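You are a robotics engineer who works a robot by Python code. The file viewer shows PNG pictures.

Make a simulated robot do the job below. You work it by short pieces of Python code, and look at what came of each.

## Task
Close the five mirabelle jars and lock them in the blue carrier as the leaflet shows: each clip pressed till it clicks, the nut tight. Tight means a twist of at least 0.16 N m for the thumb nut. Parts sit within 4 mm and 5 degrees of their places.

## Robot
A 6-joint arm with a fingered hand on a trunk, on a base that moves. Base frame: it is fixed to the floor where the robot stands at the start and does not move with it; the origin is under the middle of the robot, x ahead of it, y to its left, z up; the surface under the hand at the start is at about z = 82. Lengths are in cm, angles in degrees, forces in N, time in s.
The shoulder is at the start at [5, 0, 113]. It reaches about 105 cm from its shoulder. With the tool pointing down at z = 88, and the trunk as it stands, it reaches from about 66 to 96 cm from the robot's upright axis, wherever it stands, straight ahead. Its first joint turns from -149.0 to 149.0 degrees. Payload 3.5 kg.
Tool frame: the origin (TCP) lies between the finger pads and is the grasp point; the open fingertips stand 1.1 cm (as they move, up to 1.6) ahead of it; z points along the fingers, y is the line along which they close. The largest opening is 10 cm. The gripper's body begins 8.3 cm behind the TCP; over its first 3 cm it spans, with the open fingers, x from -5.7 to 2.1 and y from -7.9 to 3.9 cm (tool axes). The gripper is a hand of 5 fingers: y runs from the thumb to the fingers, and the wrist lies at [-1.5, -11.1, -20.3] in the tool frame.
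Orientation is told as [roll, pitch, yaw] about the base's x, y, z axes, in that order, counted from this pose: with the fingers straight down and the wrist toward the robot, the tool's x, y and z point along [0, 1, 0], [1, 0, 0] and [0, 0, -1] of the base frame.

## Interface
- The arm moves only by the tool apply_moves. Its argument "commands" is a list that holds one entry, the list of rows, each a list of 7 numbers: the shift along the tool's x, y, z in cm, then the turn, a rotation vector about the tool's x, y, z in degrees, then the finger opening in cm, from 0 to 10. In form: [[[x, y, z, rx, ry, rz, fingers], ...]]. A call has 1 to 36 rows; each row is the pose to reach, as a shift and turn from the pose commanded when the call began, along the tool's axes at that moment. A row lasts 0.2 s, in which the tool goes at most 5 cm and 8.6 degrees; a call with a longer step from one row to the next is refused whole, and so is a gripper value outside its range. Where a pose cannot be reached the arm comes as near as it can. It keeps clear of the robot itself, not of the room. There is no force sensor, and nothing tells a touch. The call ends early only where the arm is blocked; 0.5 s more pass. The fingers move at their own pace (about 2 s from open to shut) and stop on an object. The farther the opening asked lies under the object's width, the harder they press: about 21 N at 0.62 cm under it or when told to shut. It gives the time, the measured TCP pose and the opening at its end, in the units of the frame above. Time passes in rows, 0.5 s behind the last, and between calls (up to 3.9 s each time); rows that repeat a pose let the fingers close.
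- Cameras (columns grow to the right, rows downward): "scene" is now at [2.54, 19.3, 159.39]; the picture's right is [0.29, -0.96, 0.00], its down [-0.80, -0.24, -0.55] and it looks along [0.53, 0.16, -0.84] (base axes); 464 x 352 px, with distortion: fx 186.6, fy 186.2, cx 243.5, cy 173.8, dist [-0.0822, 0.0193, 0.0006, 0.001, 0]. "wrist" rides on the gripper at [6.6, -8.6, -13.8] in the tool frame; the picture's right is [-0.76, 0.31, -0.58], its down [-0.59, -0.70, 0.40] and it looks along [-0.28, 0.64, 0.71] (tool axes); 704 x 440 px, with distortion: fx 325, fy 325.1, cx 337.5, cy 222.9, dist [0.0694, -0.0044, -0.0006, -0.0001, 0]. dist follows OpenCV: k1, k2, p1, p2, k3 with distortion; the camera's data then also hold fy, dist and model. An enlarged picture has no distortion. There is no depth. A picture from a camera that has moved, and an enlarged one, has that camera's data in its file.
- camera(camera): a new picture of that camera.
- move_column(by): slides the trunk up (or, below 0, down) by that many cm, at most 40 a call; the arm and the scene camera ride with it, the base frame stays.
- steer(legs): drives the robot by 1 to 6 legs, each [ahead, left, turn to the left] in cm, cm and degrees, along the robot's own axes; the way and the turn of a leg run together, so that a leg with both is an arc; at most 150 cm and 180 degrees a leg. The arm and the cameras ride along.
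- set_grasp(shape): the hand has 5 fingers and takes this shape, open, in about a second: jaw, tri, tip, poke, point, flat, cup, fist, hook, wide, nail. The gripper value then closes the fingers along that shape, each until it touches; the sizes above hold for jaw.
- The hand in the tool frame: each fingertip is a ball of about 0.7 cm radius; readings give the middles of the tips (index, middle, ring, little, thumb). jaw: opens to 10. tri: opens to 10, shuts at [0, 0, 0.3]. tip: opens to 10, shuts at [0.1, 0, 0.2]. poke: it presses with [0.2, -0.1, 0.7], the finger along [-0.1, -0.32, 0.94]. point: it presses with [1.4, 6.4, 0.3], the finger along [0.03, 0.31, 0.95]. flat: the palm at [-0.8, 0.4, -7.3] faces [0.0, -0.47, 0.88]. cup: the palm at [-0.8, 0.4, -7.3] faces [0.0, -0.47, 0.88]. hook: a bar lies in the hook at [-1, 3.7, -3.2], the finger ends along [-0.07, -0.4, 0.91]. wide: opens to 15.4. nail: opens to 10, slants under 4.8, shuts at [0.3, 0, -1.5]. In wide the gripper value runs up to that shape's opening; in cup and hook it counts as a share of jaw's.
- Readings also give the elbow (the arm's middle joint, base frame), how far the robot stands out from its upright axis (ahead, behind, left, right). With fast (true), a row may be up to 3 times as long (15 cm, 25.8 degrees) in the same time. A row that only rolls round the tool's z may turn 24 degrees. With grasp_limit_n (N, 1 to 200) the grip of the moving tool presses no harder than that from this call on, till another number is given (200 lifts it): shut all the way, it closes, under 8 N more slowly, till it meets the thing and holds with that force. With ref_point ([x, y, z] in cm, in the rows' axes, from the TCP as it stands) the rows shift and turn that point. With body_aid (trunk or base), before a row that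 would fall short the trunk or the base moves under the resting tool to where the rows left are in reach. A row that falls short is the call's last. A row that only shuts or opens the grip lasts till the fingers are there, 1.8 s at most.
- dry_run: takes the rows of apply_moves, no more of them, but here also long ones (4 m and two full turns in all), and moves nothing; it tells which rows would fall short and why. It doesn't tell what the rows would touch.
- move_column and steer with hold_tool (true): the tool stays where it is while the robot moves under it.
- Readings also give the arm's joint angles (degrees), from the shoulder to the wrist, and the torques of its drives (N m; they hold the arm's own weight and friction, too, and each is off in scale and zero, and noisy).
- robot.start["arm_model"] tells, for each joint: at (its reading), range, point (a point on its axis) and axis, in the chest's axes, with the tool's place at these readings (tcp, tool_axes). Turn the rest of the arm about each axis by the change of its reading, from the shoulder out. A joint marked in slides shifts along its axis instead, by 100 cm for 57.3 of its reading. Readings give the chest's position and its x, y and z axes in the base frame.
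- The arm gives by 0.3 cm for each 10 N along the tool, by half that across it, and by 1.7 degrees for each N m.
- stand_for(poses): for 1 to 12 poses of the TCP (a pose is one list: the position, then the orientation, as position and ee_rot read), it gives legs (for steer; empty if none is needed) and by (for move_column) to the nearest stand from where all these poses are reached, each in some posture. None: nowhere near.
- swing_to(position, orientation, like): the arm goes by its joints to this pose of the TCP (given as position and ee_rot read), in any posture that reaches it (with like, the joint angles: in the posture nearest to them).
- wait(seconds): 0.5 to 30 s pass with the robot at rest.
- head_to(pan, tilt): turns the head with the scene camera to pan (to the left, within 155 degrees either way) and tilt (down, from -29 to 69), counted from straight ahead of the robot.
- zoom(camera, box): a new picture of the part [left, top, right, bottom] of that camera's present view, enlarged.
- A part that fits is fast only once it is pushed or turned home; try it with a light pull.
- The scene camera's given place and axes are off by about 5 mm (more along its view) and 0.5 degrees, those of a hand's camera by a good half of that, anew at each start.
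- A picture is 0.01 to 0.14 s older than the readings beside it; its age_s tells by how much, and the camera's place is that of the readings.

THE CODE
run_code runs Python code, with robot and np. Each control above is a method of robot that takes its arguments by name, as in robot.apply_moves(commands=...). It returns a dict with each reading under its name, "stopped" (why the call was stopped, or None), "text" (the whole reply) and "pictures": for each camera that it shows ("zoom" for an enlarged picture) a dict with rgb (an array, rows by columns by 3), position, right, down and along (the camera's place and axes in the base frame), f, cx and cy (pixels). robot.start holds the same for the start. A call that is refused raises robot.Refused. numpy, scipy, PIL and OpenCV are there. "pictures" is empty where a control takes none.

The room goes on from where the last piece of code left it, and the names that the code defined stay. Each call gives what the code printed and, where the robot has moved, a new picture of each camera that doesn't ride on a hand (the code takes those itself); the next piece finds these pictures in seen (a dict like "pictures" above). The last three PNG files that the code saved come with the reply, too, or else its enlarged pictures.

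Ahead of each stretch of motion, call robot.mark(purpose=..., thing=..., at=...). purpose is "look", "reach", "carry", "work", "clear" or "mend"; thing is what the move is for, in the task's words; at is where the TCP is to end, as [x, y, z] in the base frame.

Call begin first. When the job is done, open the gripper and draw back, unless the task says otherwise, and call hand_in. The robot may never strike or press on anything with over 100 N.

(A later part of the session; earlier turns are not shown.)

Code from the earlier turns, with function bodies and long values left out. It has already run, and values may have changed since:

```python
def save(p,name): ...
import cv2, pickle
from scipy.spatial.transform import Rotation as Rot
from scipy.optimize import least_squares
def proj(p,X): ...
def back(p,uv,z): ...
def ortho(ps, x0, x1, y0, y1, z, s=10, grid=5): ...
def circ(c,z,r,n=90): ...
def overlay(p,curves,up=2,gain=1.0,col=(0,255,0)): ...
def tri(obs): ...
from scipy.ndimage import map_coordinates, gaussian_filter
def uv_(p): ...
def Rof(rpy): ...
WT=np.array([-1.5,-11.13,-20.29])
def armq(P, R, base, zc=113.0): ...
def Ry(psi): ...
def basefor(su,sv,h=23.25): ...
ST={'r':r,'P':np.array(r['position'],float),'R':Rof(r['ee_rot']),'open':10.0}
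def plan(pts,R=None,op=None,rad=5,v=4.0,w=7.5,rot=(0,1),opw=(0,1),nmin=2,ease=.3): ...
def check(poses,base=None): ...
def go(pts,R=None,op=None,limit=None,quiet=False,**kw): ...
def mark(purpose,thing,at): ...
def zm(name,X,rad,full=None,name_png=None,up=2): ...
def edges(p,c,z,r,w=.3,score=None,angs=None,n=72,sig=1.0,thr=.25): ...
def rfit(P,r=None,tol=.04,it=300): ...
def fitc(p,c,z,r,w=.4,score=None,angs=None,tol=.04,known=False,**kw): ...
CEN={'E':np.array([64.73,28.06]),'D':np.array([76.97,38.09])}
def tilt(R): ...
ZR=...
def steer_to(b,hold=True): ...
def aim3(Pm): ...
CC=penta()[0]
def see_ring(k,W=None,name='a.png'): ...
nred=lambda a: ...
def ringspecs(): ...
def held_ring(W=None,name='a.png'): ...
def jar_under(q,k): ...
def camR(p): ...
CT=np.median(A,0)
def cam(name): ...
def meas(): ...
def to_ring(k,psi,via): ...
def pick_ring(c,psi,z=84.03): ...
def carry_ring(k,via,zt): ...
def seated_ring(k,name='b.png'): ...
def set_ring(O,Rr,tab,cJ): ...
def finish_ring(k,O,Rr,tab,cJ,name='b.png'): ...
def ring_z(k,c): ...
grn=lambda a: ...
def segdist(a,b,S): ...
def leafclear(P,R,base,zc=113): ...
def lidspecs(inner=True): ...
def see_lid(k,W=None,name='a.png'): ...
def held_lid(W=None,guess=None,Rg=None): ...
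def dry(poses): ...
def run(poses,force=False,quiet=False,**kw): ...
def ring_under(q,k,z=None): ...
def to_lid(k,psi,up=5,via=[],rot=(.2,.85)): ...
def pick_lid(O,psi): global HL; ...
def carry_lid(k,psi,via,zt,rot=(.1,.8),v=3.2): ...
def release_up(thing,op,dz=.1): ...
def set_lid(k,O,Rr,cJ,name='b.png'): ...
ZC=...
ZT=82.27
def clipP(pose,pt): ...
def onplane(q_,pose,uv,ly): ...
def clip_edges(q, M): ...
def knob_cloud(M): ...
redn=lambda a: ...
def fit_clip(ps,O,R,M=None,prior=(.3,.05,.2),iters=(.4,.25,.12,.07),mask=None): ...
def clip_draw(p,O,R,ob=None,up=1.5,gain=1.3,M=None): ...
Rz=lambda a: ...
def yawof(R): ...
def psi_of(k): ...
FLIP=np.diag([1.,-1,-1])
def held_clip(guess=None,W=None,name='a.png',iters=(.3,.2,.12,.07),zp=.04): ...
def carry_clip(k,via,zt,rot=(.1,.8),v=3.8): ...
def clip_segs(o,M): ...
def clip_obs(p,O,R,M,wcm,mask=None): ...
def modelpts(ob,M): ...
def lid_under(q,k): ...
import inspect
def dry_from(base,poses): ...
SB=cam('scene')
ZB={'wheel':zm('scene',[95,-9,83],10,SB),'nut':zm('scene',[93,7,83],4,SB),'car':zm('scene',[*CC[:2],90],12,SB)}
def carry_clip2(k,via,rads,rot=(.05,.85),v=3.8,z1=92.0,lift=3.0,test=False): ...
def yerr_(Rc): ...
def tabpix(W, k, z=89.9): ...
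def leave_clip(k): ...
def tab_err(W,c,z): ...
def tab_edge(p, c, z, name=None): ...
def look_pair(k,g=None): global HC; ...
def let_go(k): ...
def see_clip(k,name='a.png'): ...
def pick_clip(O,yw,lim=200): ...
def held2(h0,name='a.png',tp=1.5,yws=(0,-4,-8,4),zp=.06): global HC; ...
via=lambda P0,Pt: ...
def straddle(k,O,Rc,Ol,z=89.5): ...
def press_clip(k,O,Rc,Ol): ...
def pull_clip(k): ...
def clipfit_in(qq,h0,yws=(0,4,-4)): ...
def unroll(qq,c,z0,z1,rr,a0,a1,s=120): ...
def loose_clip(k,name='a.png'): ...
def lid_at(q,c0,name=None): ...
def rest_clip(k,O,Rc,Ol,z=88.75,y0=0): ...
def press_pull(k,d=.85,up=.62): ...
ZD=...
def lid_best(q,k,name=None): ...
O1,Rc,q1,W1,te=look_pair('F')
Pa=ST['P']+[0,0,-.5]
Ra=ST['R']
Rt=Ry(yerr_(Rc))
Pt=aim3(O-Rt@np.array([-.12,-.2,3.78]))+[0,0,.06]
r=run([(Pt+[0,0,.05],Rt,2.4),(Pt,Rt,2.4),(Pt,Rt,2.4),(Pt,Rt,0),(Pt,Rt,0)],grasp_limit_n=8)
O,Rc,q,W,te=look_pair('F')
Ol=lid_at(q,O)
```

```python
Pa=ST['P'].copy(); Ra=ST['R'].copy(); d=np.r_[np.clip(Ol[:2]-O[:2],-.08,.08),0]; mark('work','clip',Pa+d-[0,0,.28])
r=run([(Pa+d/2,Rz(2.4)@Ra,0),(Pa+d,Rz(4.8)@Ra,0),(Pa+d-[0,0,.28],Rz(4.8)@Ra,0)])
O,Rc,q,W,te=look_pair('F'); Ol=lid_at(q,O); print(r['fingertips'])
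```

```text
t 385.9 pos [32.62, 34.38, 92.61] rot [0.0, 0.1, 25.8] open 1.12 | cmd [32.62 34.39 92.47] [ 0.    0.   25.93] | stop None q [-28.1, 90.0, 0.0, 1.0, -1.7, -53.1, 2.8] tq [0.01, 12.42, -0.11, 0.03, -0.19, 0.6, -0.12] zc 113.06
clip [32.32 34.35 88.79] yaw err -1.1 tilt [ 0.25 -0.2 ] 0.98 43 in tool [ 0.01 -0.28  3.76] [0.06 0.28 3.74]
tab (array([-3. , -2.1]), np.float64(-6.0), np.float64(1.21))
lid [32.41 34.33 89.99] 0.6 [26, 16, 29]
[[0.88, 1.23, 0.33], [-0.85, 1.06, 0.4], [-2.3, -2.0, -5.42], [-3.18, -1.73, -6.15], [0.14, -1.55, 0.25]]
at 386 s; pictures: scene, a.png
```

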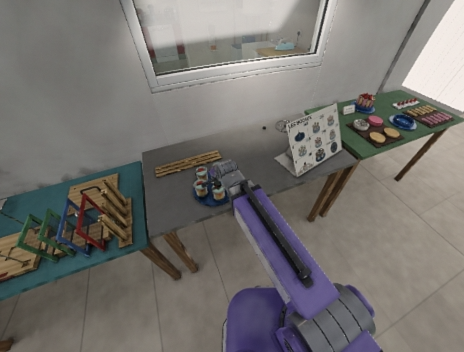

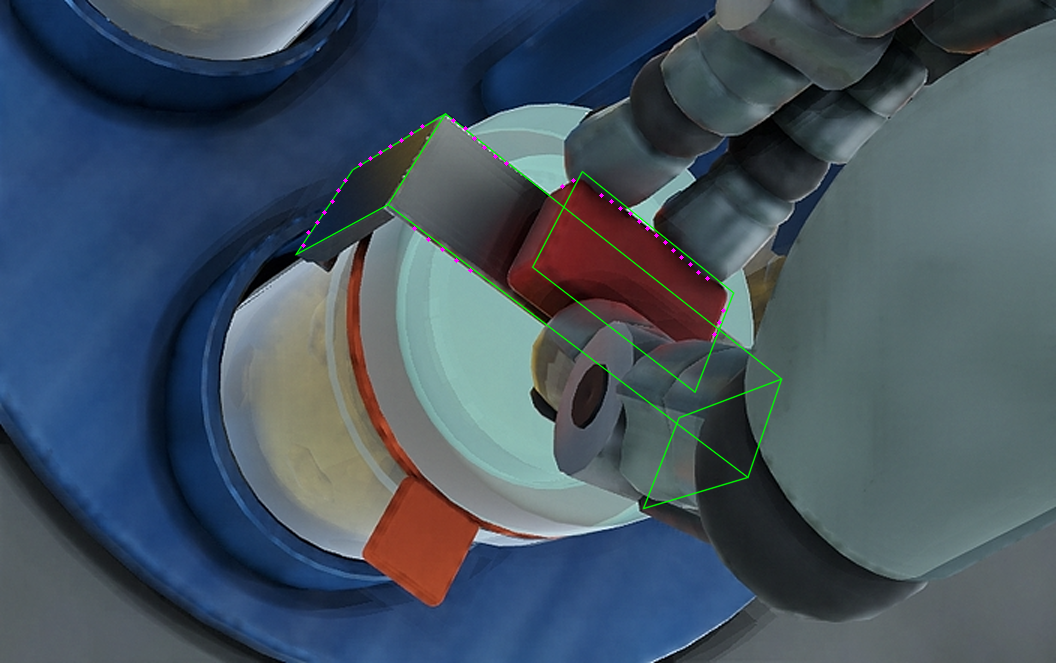

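```python
Pa=ST['P'].copy(); Ra=ST['R']; mark('work','clip',Pa-[0,0,.9])
r=run([(Pa-[0,0,z],Ra,0) for z in (.05,.12,.3,.6,.9,.9)],grasp_limit_n=20); print(r['fingertips'])
O1,Rc,q1,W1,te=look_pair('F'); l1=lid_at(q1,O1); save(overlay(q1,[],1.5,1.3),'b.png')
Pt=Pa+[0,0,.62]; mark('work','clip',Pt)
r=run(plan([Pt],v=.5,ease=0),grasp_limit_n=12)
O,Rc,q,W,te=look_pair('F')
```

```text
t 387.4 pos [32.6, 34.38, 92.49] rot [-0.2, -0.2, 25.6] open 0.82 | cmd [32.62 34.39 91.57] [ 0.    0.   25.93] | stop None q [-28.1, 89.6, 0.0, 0.9, -1.9, -52.4, 3.1] tq [-0.32, 2.19, -0.61, -2.72, -0.01, -1.99, -0.27] zc 113.06
[[0.86, 1.17, 0.33], [-0.6, 0.97, 0.41], [-2.28, -1.85, -5.43], [-3.18, -1.73, -6.15], [0.1, -1.47, 0.19]]
clip [32.35 34.16 88.71] yaw err 0.3 tilt [ 0.11 -0.33] 0.94 43 in tool [-0.01 -0.31  3.69] [0.18 0.48 2.16]
tab (array([-0. , -0.4]), np.float64(-1.0), np.float64(1.22))
lid [32.44 34.14 89.98] 0.52 [26, 16, 28]
t 388.7 pos [32.56, 34.31, 92.91] rot [0.0, 0.2, 25.7] open 0.96 | cmd [32.62 34.39 93.09] [ 0.    0.   25.93] | stop None q [-28.1, 90.5, 0.0, 0.9, -1.7, -53.7, 2.9] tq [0.82, 16.46, -0.1, -0.15, 0.11, 1.11, -0.14] zc 113.08
clip [32.35 34.18 89.22] yaw err -2.0 tilt [-0.11 -0.85] 0.96 42 in tool [-0.03 -0.27  3.75] [-0.61  0.73  4.64]
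tab (array([-3.3, -3.1]), np.float64(-2.5), np.float64(1.21))
at 389 s; pictures: scene, b.png, a.png
```

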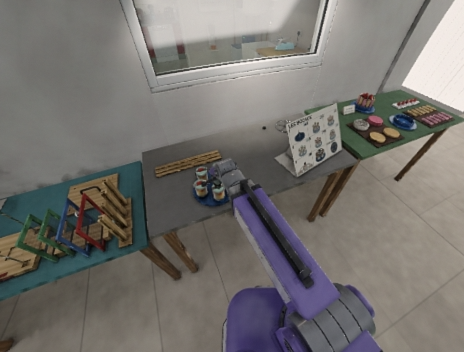

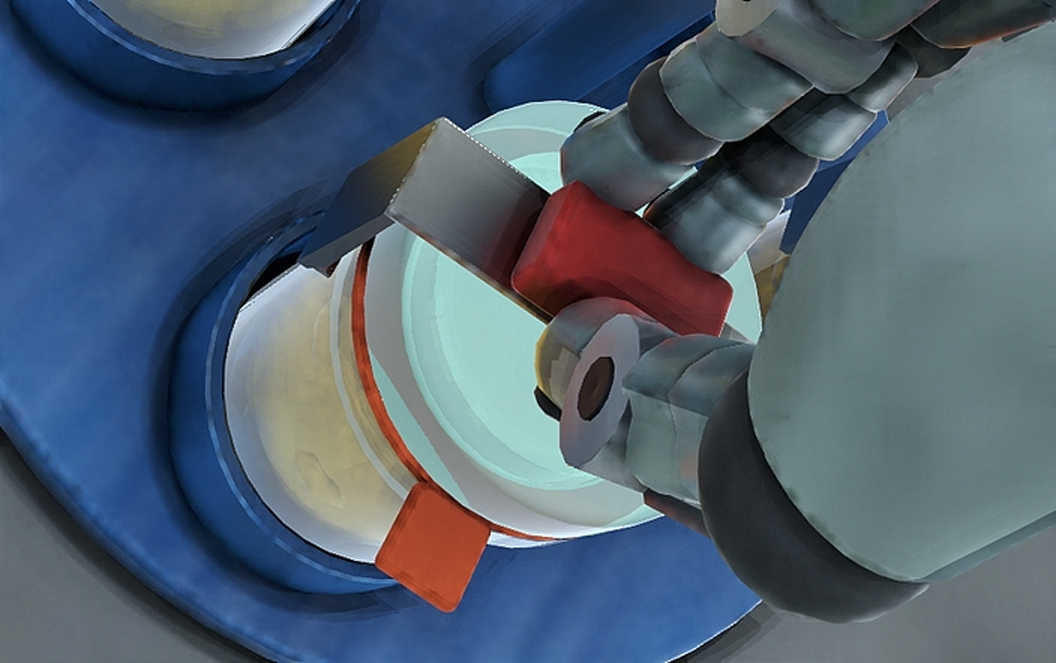

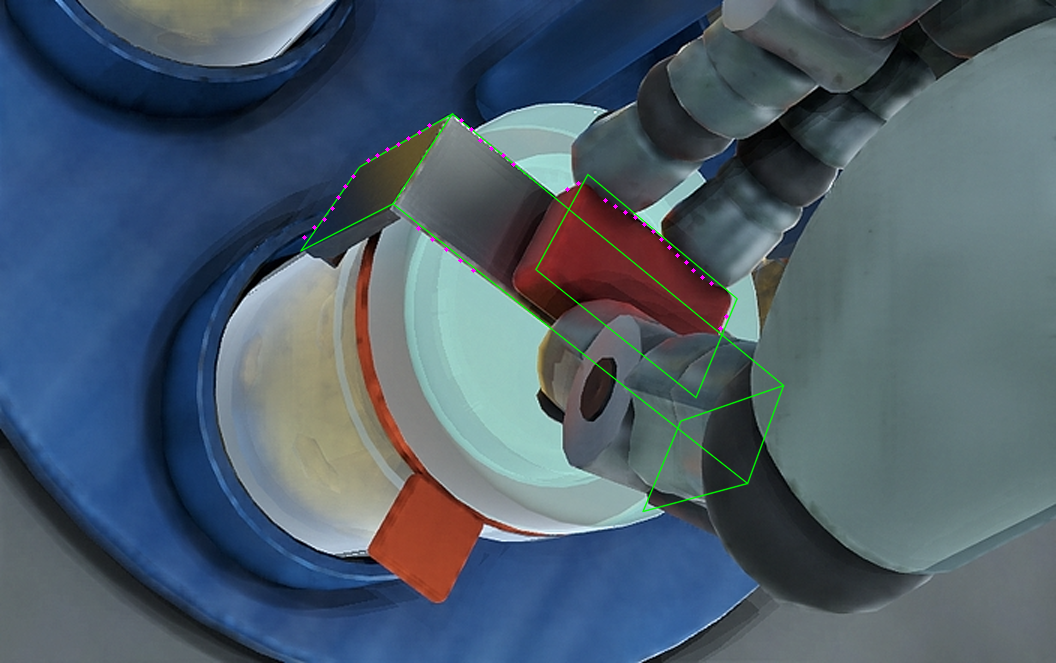

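```python
Pt=ST['P']+[0,0,-.62]; mark('work','clip',Pt)
r=run(plan([Pt],Rz(2.4)@ST['R'],v=.25,ease=0,rot=(0,.6)))
O,Rc,q,W,te=look_pair('F')
if abs(yerr_(Rc))<2.5: let_go('F')
```

```text
t 389.7 pos [32.52, 34.3, 92.61] rot [0.2, 0.1, 28.4] open 0.95 | cmd [32.62 34.39 92.47] [ 0.    0.   28.33] | stop None q [-27.4, 90.0, 0.0, 1.0, 1.1, -53.0, -1.4] tq [1.97, 13.08, -0.12, -1.16, -0.29, 0.3, -0.2] zc 113.1
clip [32.34 34.21 88.84] yaw err 1.7 tilt [ 0.16 -0.45] 0.96 43 in tool [-0.07 -0.25  3.75] [-0.17  0.27  3.55]
tab (array([0.1, 1.9]), np.float64(0.3), np.float64(1.21))
t 391.5 pos [32.58, 34.38, 92.47] rot [0.1, 0.2, 28.4] open 3.28 | cmd [32.62 34.39 92.47] [ 0.    0.   28.33] | stop None q [-27.3, 89.9, 0.0, 1.0, 1.0, -53.0, -1.4] tq [-0.06, 14.56, 0.13, -0.71, 0.08, 0.84, -0.12] zc 113.09
set [32.51 34.25 88.84] 3.0 [ 0.21 -0.24] 0.9791666666666666
tab (array([-0., -0.]), np.float64(0.7), np.float64(1.22))
at 391 s; pictures: scene, a.png, b.png
```

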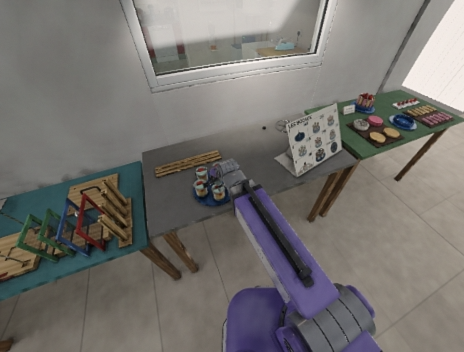

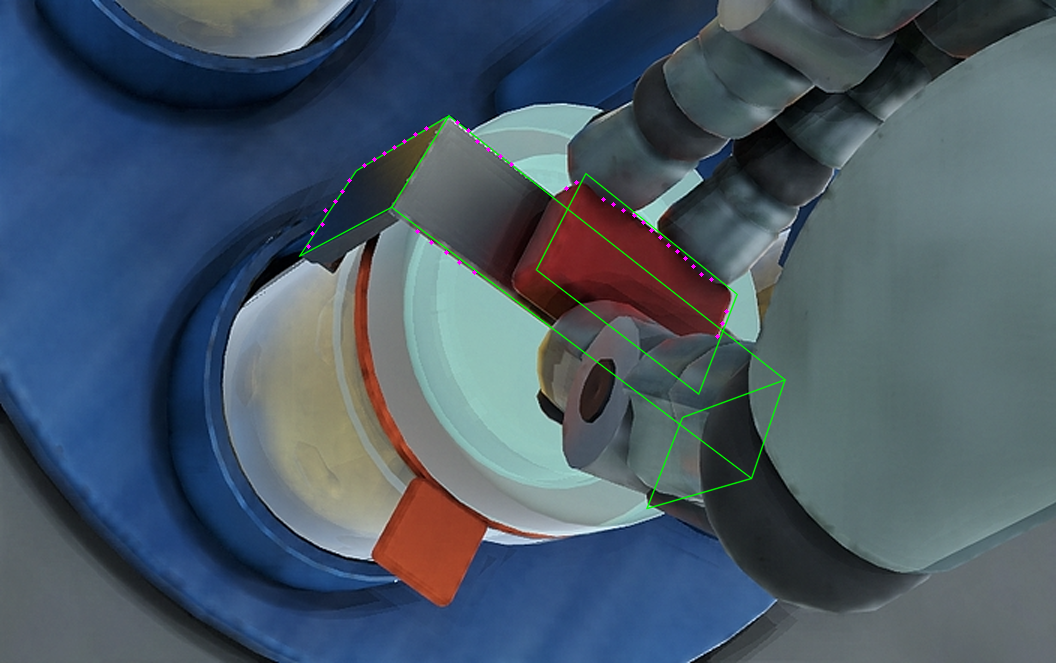

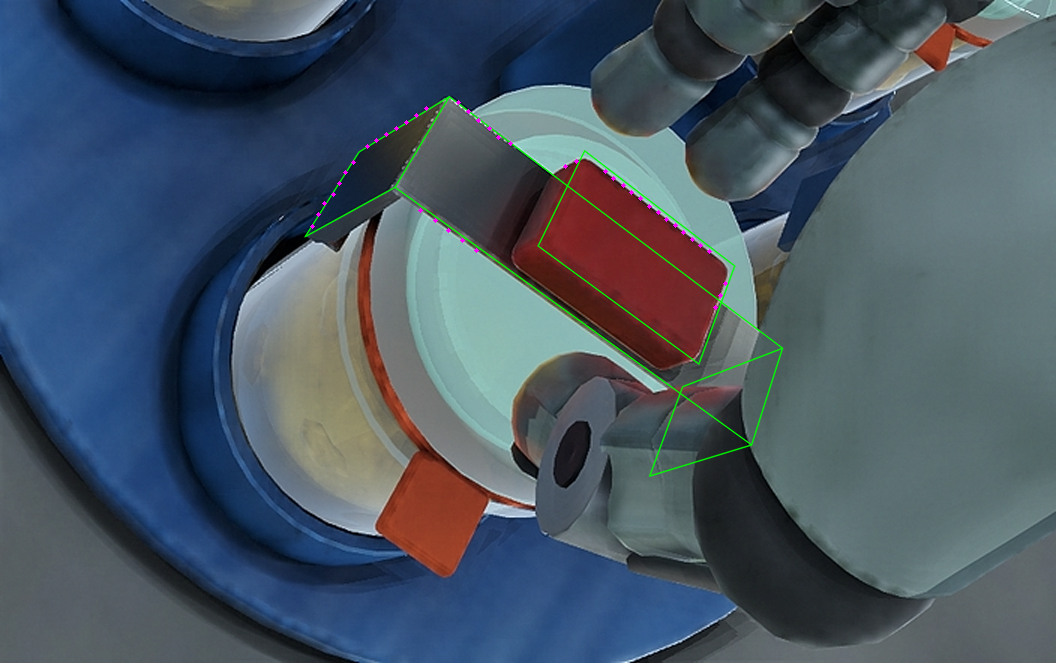

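```python
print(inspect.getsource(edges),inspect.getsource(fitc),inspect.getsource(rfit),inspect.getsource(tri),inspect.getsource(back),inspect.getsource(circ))
for nm,Z in (('C',ZC),('R',ZR),('B',ZB),('D',ZD)): print(nm,np.round(Z['wheel']['position'],1))
ims=[ortho(Z['wheel'],85,105,-19,1,ZT+.3,s=30,grid=0) for Z in (ZC,ZR,ZB,ZD)]
save(np.vstack([np.hstack(ims[:2]),np.hstack(ims[2:])]),'a.png')
```

```text
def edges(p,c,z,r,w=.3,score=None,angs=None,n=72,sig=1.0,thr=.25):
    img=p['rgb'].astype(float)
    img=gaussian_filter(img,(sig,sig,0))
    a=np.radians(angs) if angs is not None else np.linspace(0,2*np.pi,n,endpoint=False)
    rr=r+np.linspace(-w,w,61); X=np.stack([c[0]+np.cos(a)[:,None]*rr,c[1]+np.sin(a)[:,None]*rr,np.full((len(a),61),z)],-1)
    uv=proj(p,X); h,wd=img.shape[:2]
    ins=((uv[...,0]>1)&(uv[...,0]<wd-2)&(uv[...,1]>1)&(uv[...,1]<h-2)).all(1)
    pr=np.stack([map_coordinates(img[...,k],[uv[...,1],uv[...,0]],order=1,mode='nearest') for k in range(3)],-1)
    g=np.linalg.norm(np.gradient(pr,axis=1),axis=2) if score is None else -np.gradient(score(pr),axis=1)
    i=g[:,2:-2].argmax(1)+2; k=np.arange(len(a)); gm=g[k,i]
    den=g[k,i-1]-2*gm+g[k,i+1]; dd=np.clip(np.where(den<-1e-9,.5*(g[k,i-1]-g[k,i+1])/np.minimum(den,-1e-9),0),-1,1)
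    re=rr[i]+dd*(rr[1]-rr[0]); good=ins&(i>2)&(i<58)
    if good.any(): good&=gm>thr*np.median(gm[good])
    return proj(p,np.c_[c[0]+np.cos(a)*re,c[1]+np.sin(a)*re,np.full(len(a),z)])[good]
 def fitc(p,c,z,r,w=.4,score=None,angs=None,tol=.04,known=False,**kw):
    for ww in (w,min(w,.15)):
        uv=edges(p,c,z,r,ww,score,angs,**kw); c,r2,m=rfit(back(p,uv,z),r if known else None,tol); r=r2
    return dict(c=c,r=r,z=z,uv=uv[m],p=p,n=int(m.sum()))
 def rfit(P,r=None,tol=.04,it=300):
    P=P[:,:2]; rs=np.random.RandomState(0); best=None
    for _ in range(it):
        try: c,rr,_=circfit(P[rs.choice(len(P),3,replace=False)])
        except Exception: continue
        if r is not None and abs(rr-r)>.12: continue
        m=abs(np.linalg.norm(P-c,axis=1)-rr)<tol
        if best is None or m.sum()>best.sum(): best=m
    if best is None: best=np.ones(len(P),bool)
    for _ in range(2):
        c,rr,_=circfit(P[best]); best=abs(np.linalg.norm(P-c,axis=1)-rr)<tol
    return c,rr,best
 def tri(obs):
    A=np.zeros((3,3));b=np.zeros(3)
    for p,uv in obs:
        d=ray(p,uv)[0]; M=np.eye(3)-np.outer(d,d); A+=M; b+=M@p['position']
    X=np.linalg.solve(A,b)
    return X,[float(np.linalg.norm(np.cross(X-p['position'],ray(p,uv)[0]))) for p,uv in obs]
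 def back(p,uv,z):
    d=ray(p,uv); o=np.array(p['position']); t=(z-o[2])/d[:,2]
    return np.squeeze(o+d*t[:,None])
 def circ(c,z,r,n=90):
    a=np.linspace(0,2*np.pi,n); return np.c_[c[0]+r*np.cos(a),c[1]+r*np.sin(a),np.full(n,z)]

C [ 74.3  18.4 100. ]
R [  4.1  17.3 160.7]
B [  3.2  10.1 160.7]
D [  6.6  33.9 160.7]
at 391 s; pictures: a.png
```

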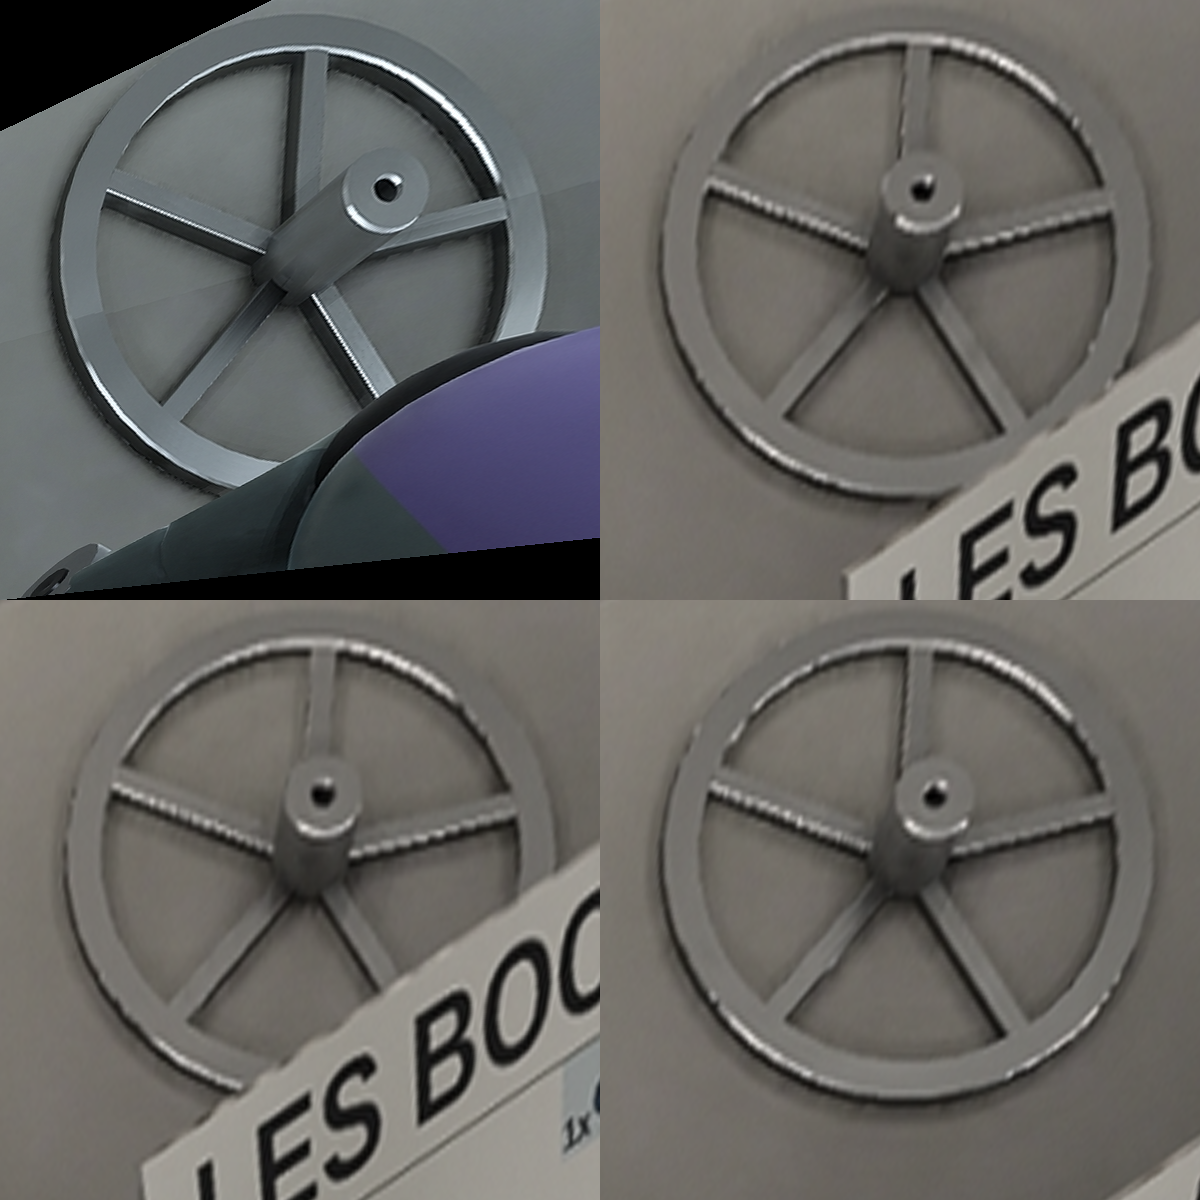

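```python
pw=ZC['wheel']; pn=ZC['nut']
def draw_wheel(p,c,yaw,up=1.8,gain=1.2,z0=ZT,t=.4,H=2.0,Ro=8.1,Ri=6.9,rh=1.3,rb=.38,R=np.eye(3),sw=.42):
    im=overlay(p,[],up,gain); O=np.r_[c[:2],z0]; Rw=R@Rz(yaw)
    def pl(X,closed=False,col=(0,255,0)): cv2.polylines(im,[np.int32(((proj(p,np.asarray(X)@Rw.T+O)+.5)*up-.5)*16)],closed,col,1,cv2.LINE_AA,4)
    for z,r_ in ((t,Ro),(t,Ri),(H,rh),(H,rb)): pl(circ((0,0),z,r_,90))
    pl(circ((0,0),0,rh,60),col=(255,255,0)); pl(circ((0,0),0,Ro,90),col=(255,255,0))
    for k in range(5):
        for s in (-1,1): pl(np.array([[rh,s*sw,t],[Ri,s*sw,t]])@Rz(72*k).T)
    return im
save(draw_wheel(pw,[96.3,-9.0],-3),'a.png'); save(overlay(pn,[],1.8,1.6),'b.png')
save(np.hstack([ortho(Z['nut'],90,98,2,10,ZT+1.4,s=50,grid=1) for Z in (ZC,ZR,ZD)]),'c.png')
```

```text
at 391 s; pictures: a.png, b.png, c.png
```

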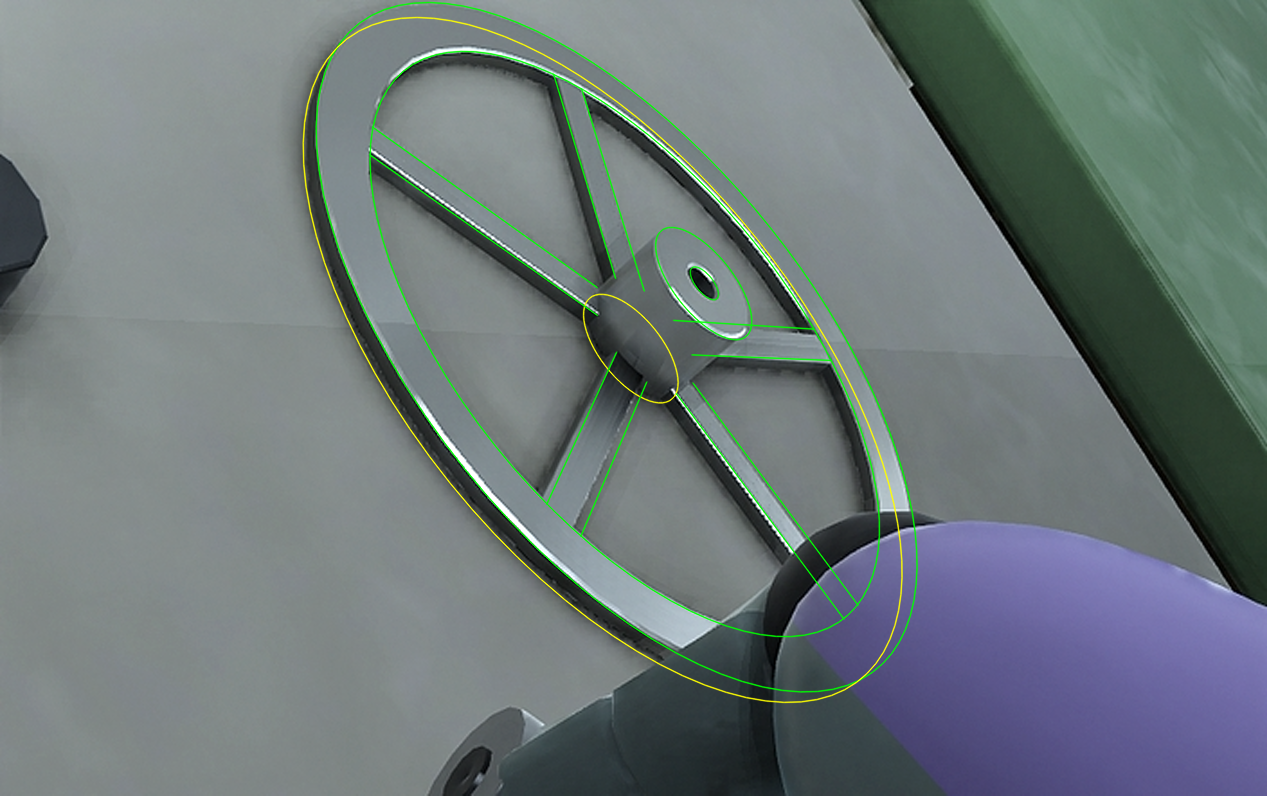

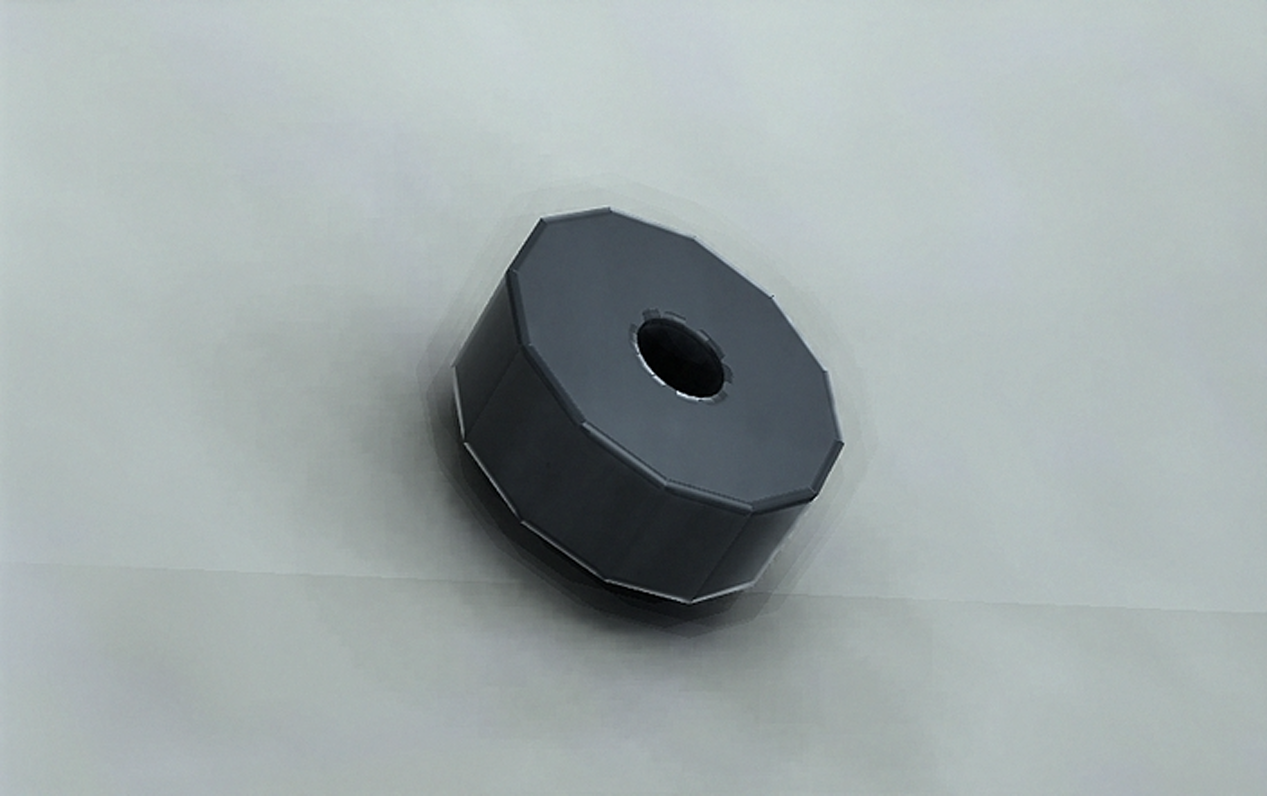

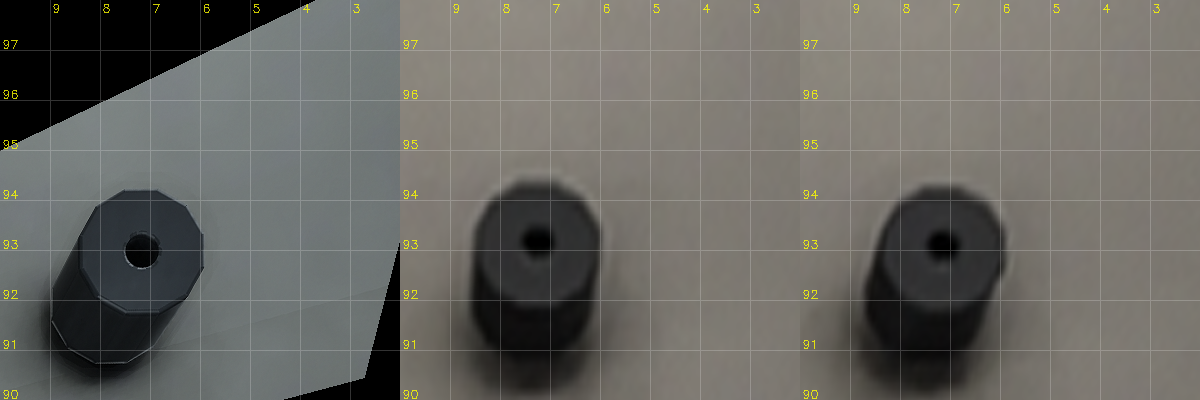

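```python
WH=dict(c=np.array([96.3,-9.0]),yaw=-2.7); NUT=np.array([93.0,7.17])
print(uv_(WH['c']),uv_(NUT))
Pw=np.r_[WH['c'],ZT+1.62]
for su,sv in [(18,11),(19,12),(19,13),(20,13),(20,14),(21,15),(21,14),(22,16)]:
    b=basefor(su,sv,0); out=[]
    for psi in (-60,-70,-80,-90,-100):
        a=armq(Pw,Ry(psi),b); out.append('%d: L%.1f p%.0f c%.1f'%(psi,a[0],a[1],leafclear(Pw,Ry(psi),b)[0]))
    print((su,sv),np.round(uv_(np.array(b[:2])),1),' | '.join(out))
# arm width in the picture taken at stand B with the arm stretched
Sx=np.array([-0.7+4.92,-7.26,113]); Wx=np.array([70.96,16.75,88.81])+Rof([0,0,-107.2])@WT; a=(Wx-Sx)/np.linalg.norm(Wx-Sx); n=np.cross([0,0,1.],a); n/=np.linalg.norm(n)
ss=np.arange(0,85,.1); tt=np.arange(-15,15,.1); X=Sx+ss[None,:,None]*a+tt[::-1,None,None]*n
uv=proj(SB,X).astype(np.float32); im=cv2.remap(np.ascontiguousarray(SB['rgb']),uv[...,0],uv[...,1],cv2.INTER_CUBIC)
for s in range(0,85,10): cv2.line(im,(s*10,140),(s*10,160),(0,255,0),1); cv2.putText(im,str(s),(s*10,135),0,.4,(0,255,0),1)
for t in (-5,5): cv2.line(im,(400,150+t*10),(850,150+t*10),(255,255,0),1)
save(cv2.resize(im,None,fx=1.4,fy=1.4),'a.png')
```

```text
[ 85.05 -46.06] [ 88.36 -29.89]
(18, 11) [13.5 12.9] -60: L77.6 p-50 c3.6 | -70: L78.2 p-54 c4.6 | -80: L79.2 p-59 c5.6 | -90: L80.5 p-65 c6.5 | -100: L82.0 p-71 c7.2
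(19, 12) [14.5 13.9] -60: L77.4 p-49 c4.0 | -70: L78.0 p-53 c5.1 | -80: L79.0 p-58 c6.1 | -90: L80.3 p-64 c7.0 | -100: L81.8 p-70 c7.7
(19, 13) [14.5 14.9] -60: L78.1 p-49 c4.3 | -70: L78.6 p-53 c5.4 | -80: L79.6 p-58 c6.4 | -90: L80.9 p-64 c7.4 | -100: L82.4 p-70 c8.0
(20, 13) [15.5 14.9] -60: L77.3 p-49 c4.5 | -70: L77.9 p-53 c5.6 | -80: L78.8 p-58 c6.6 | -90: L80.1 p-63 c7.6 | -100: L81.6 p-70 c8.3
(20, 14) [15.5 15.9] -60: L77.9 p-49 c4.8 | -70: L78.5 p-53 c5.9 | -80: L79.4 p-57 c6.9 | -90: L80.7 p-63 c7.9 | -100: L82.2 p-69 c8.6
(21, 15) [16.5 16.9] -60: L77.9 p-49 c5.3 | -70: L78.4 p-52 c6.4 | -80: L79.3 p-57 c7.5 | -90: L80.5 p-63 c8.4 | -100: L82.0 p-69 c9.2
(21, 14) [16.5 15.9] -60: L77.2 p-49 c5.0 | -70: L77.7 p-52 c6.1 | -80: L78.7 p-57 c7.2 | -90: L79.9 p-63 c8.1 | -100: L81.4 p-69 c8.8
(22, 16) [17.5 17.9] -60: L77.8 p-48 c5.8 | -70: L78.3 p-52 c6.9 | -80: L79.2 p-57 c8.0 | -90: L80.3 p-62 c9.0 | -100: L81.8 p-68 c9.7
at 391 s; pictures: a.png
```

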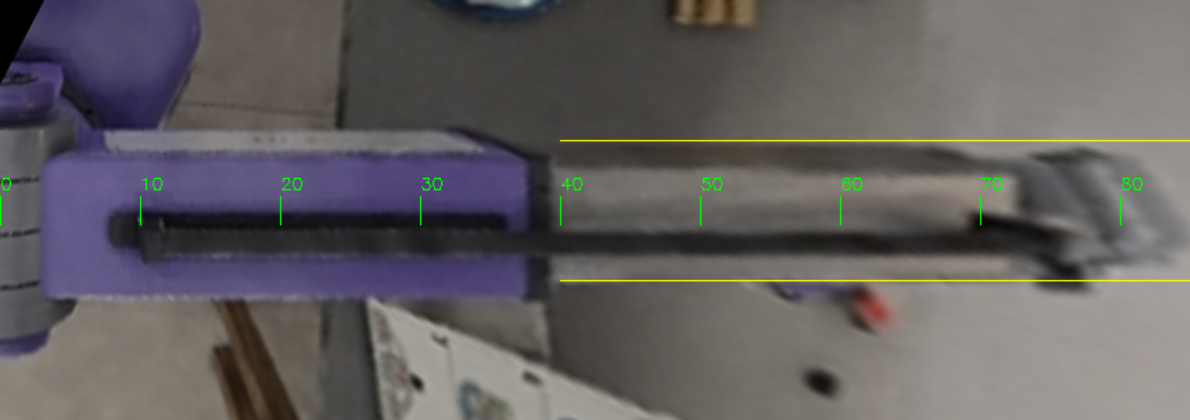

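```python
Pa=ST['P'].copy(); bW=basefor(20,13,0)
Pu=Pa+[0.3,0.1,99.3-Pa[2]]
mark('clear','clip',Pu); r=go([Pu],v=2.6,op=4.4,opw=(.4,1))
mark('reach','wheel',Pw); r=steer_to(bW,hold=False); ST['open']=4.4
Rt=Ry(-88); Ph=Pw+[0,0,3.2]; b=ST['r']['robot x, y, heading']
print(np.round(armq(Ph,Rt,b),1),np.round(armq(Pw,Rt,b),1),leafclear(Ph,Rt,b),leafclear(Pw,Rt,b))
SW=cam('scene'); ZW={'wheel':zm('scene',[96.3,-9,83],9.5,SW),'leaf':zm('scene',[58.65,0.79,108.5],6,SW),'car':zm('scene',[*CC[:2],91],11,SW)}
save(draw_wheel(ZW['wheel'],WH['c'],WH['yaw'],2),'a.png'); save(overlay(ZW['car'],[],2,1.2),'b.png')
```

```text
t 392.7 pos [32.92, 34.47, 99.35] rot [0.1, 0.2, 28.4] open 4.19 | cmd [32.92 34.49 99.3 ] [ 0.    0.   28.33] | stop None q [-27.3, 97.7, 0.0, 1.4, 1.0, -60.8, -1.3] tq [0.15, 14.14, -0.08, 3.78, 0.21, 0.78, -0.16] zc 113.09
t: 395.3
position: [67.29, 49.41, 99.26]
ee_rot: [0.1, 0.2, 28.3]
opening: 4.22
shape: tri
fingertips: [[0.93, 2.95, 0.4], [-0.86, 2.96, 0.36], [-2.35, -1.64, -4.12], [-3.27, -1.6, -4.91], [-0.01, -2.95, 0.35]]
joint angles: [-27.3, 97.7, 0.0, 1.4, 1.0, -60.8, -1.3]
joint torques: [-0.02, 14.21, -0.65, 3.53, 0.06, 0.88, -0.13]
elbow: [49.49, 38.03, 118.46]
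trunk travel left (down, up): [-62.5, 8.5]
robot x, y, heading: [8.75, 19.97, -0.2]
stands out: [64.7, 31.0, 33.7, 31.0]
chest position: [8.8, 19.97, 112.99]
chest axes: [[1.0, -0.0037, -0.0006], [0.0037, 1.0, -0.0013], [0.0006, 0.0013, 1.0]]
head pan, tilt: [0.1, 48.0]
[ 79.2 -64.1 -31.2  59.1] [ 79.5 -62.1 -31.8  60.5] (np.float64(7.545081846497063), np.float64(25.779030053524775)) (np.float64(7.504641635496383), np.float64(26.116205205584123))
at 395 s; pictures: scene, a.png, b.png
```

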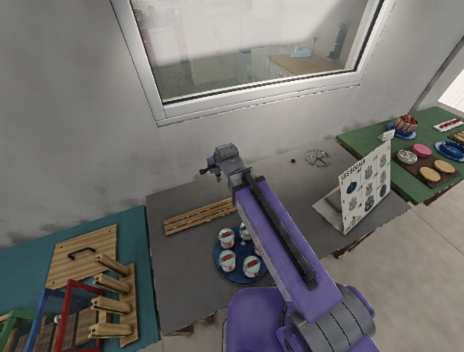

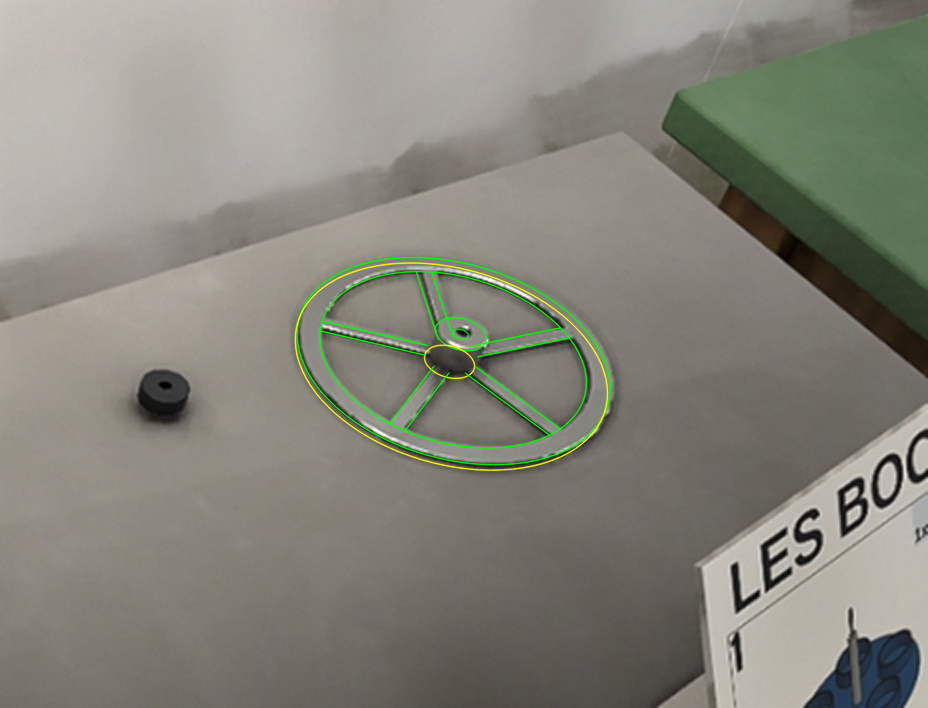

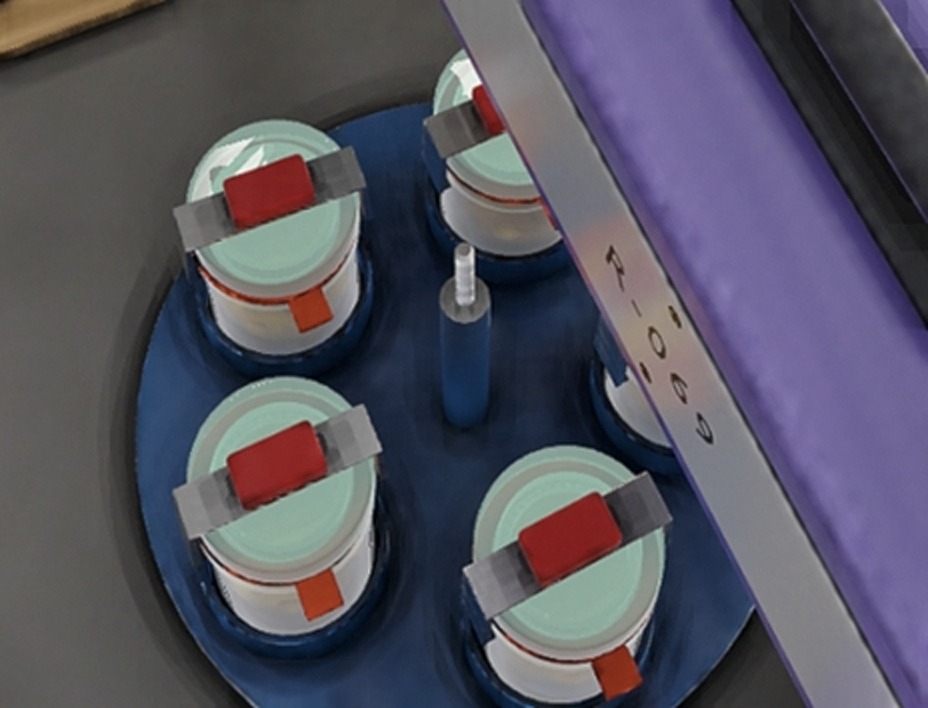

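```python
Pa=ST['P'].copy()
v2=Pa+(Ph-Pa)*.55; v2[2]=94.0
ps=plan([v2,Ph+[-1.0,2.2,1.5],Ph],Rt,4.4,rad=[8,2],rot=(0,.8),v=4.2,ease=.25)
cl=np.array([leafclear(p[0],p[1],ST['r']['robot x, y, heading']) for p in ps])
print(len(ps),check(ps),np.round(cl[-6:,0],1),'cam u max',max(uv_((p[0]+p[1]@CT)[:2])[0] for p in ps))
assert cl[:,0].min()>7.3
r=run(ps)
W=cam('wrist'); save(draw_wheel(W,WH['c'],WH['yaw'],1.8),'a.png')
SW2=cam('scene'); ZW['car2']=zm('scene',[*CC[:2],91],11,SW2); save(overlay(ZW['car2'],[],2,1.2),'b.png')
```

```text
21 (np.True_, array([ 50.42, -69.26, -32.71,  -0.34]), array([ 79.17, -59.27,   0.3 ,  63.81])) [13.1 11.1  9.6  8.5  7.8  7.5] cam u max 91.42478515735078
t 400.6 pos [96.27, -9.01, 87.19] rot [0.0, -0.1, -64.7] open 4.22 | cmd [96.3  -9.   87.09] [  0.    0.  -64.9] | stop None q [14.0, 86.0, 0.0, 17.8, -31.2, -63.9, 59.0] tq [0.36, 22.29, -0.2, -2.47, -0.58, 0.34, -0.08] zc 113.04
at 401 s; pictures: scene, a.png, b.png
```

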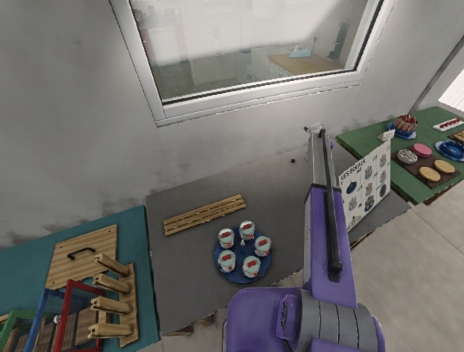

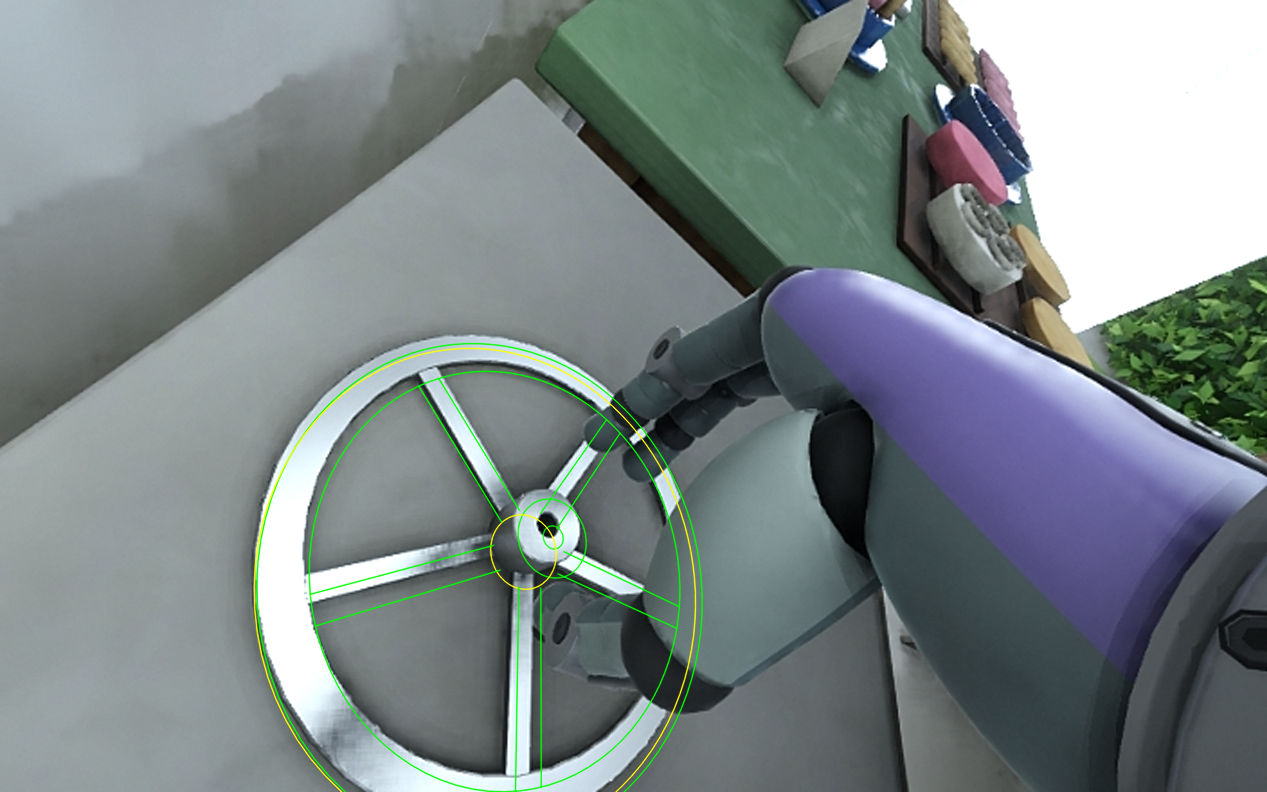

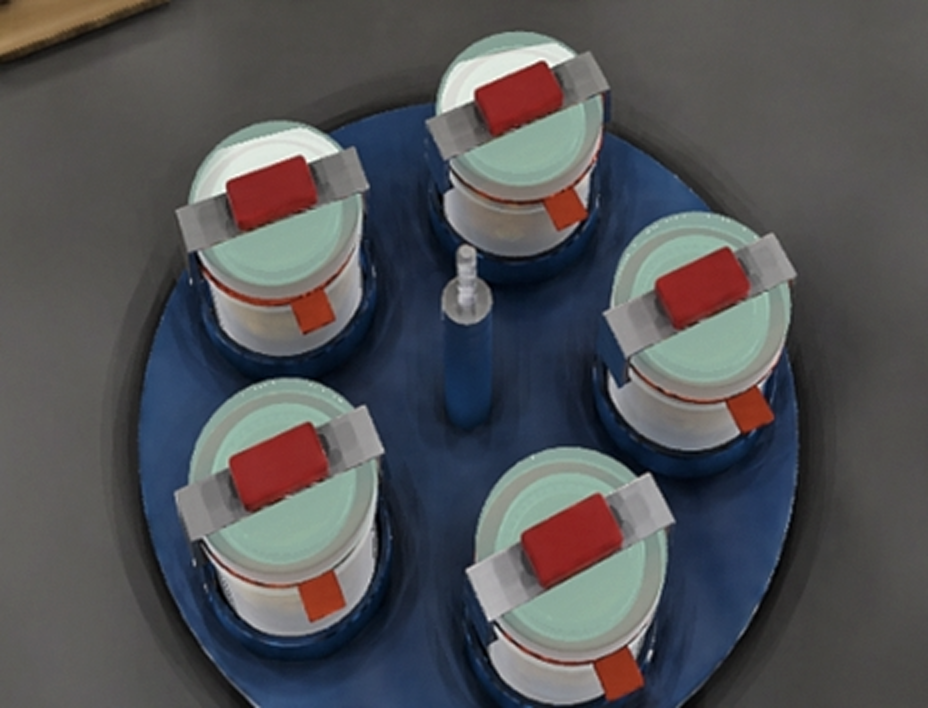

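```python
WM=dict(t=.35,H=2.0,Ro=8.1,Ri=6.9,rh=1.3,sw=.36)
HANDPOLY=np.array([[325,232],[365,175],[420,145],[460,143],[704,265],[704,440],[540,440],[480,335],[410,385],[385,402],[345,388],[303,378],[292,345],[298,322],[335,318],[358,322],[362,290],[345,275],[340,255]],np.float32)
def wheel_pts(M):
    P=[];Tn=[];K=[]
    for k,(rr,z,n) in enumerate(((M['Ro'],M['t'],90),(M['Ri'],M['t'],90),(M['rh'],M['H'],36))):
        a=np.linspace(0,2*np.pi,n,endpoint=False)
        if k==1: a=a[np.abs((np.degrees(a)+36)%72-36)>6]
        P+=list(np.c_[rr*np.cos(a),rr*np.sin(a),np.full(len(a),z)]); Tn+=list(np.c_[-np.sin(a),np.cos(a),0*a]); K+=[k]*len(a)
    for j in range(5):
        for s in (-1,1):
            for x in np.linspace(2.6,6.4,7): P.append(Rz(72*j)@[x,s*M['sw'],M['t']]); Tn.append(Rz(72*j)@[1.,0,0]); K.append(3)
    return np.array(P),np.array(Tn),np.array(K)
def edge_obs(p,X,Tw,w,full=None,poly=None,sig=.9):
    uv=proj(p,X); t=proj(p,X+.05*Tw)-uv; t/=np.linalg.norm(t,axis=1)[:,None]; N=np.c_[-t[:,1],t[:,0]]
    sc=p['f']/np.linalg.norm(X-p['position'],axis=1)
    if '_g' not in p: p['_g']=gaussian_filter(np.sqrt(p['rgb'].astype(float)+8),(sig,sig,0))
    img=p['_g']; s=np.linspace(-1,1,41); d=np.maximum(w*sc,2.0); S=uv[:,None]+N[:,None]*(s[None]*d[:,None])[...,None]
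    h,wd=img.shape[:2]; ok=((S[...,0]>1)&(S[...,0]<wd-2)&(S[...,1]>1)&(S[...,1]<h-2)).all(1)
    pr=np.stack([map_coordinates(img[...,k],[S[...,1],S[...,0]],order=1,mode='nearest') for k in range(3)],-1)
    g=np.linalg.norm(np.gradient(pr,axis=1),axis=2)/(d[:,None]/20); i=g[:,1:-1].argmax(1)+1; k=np.arange(len(X)); gm=g[k,i]
    den=g[k,i-1]-2*gm+g[k,i+1]; dd=np.clip(.5*(g[k,i-1]-g[k,i+1])/np.minimum(den,-1e-9),-1,1)
    ok&=(i>1)&(i<39)&(gm>.25)
    if full is not None and poly is not None:
        uf=proj(full,X); ok&=np.array([cv2.pointPolygonTest(poly,(float(a),float(b)),False)<0 for a,b in uf])
    return uv+N*((s[i]+dd*.05)*d)[:,None],N,sc,ok
def fit_wheel(p,O,R,full=None,M=None,prior=(.5,.1,.3),iters=(.5,.3,.15,.08),free=(),poly=None):
    M=dict(M or WM); O=np.array(O,float); O0=O.copy(); Ra=R.copy(); poly=HANDPOLY if poly is None else poly
    for w in iters:
        P,Tn,K=wheel_pts(M); uv,N,sc,ok=edge_obs(p,P@R.T+O,Tn@R.T,w,full,poly)
        def res(x):
            Rn=R@Rot.from_rotvec(np.radians(x[3:6])).as_matrix(); On=O+x[:3]; Mn=dict(M)
            for j,f in enumerate(free): Mn[f]=M[f]+x[6+j]
            Pn=wheel_pts(Mn)[0] if free else P
            r_=((proj(p,Pn[ok]@Rn.T+On)-uv[ok])*N[ok]).sum(1)/(sc[ok]*max(.02,w/8))
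            return np.concatenate([r_,(On-O0)/np.array([prior[0],prior[0],prior[1]]),(Ra.T@Rn[:,2])[:2]/np.radians(prior[2])])
        s=least_squares(res,np.zeros(6+len(free)),loss='cauchy'); O=O+s.x[:3]; R=R@Rot.from_rotvec(np.radians(s.x[3:6])).as_matrix()
        for j,f in enumerate(free): M[f]+=s.x[6+j]
    return O,R,uv[ok],(abs(s.fun)<2).mean(),M
def show_wheel(p,O,R,uv=None,up=1.8,gain=1.1,M=None):
    M=M or WM; im=draw_wheel(p,O,0,up,gain,O[2],M['t'],M['H'],M['Ro'],M['Ri'],M['rh'],.35,R,M['sw'])
    if uv is not None:
        for u in (uv+.5)*up-.5: cv2.circle(im,(int(round(u[0])),int(round(u[1]))),2,(255,0,255),-1)
    return im
q=zm('wrist',[96.5,-9.3,82.6],8.6,W)
O,Rw,uv,e,M=fit_wheel(q,[96.6,-9.3,ZT],Rz(-4),W); print(O,yawof(Rw),tilt(Rw),e,len(uv))
O,Rw,uv,e,M=fit_wheel(q,O,Rw,W,iters=(.12,.08),prior=(.5,.01,.3),free=('Ro','Ri','rh','sw','H')); print(O,yawof(Rw),tilt(Rw),e,len(uv),M)
save(show_wheel(q,O,Rw,uv,M=M),'a.png'); print(meas()[0])
```

```text
[96.69 -9.16 82.16] -4.098738488033478 [-0.02  0.43] 0.7604790419161677 162
[96.71 -9.18 82.16] -3.8311534334204578 [-0.1   0.25] 0.8477157360406091 192 {'t': 0.35, 'H': np.float64(1.97193973076925), 'Ro': np.float64(8.061390101098278), 'Ri': np.float64(6.966502210242366), 'rh': np.float64(1.2595266636745415), 'sw': np.float64(0.376257472236184)}
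[96.23 -9.04 87.09]
at 401 s; pictures: a.png
```

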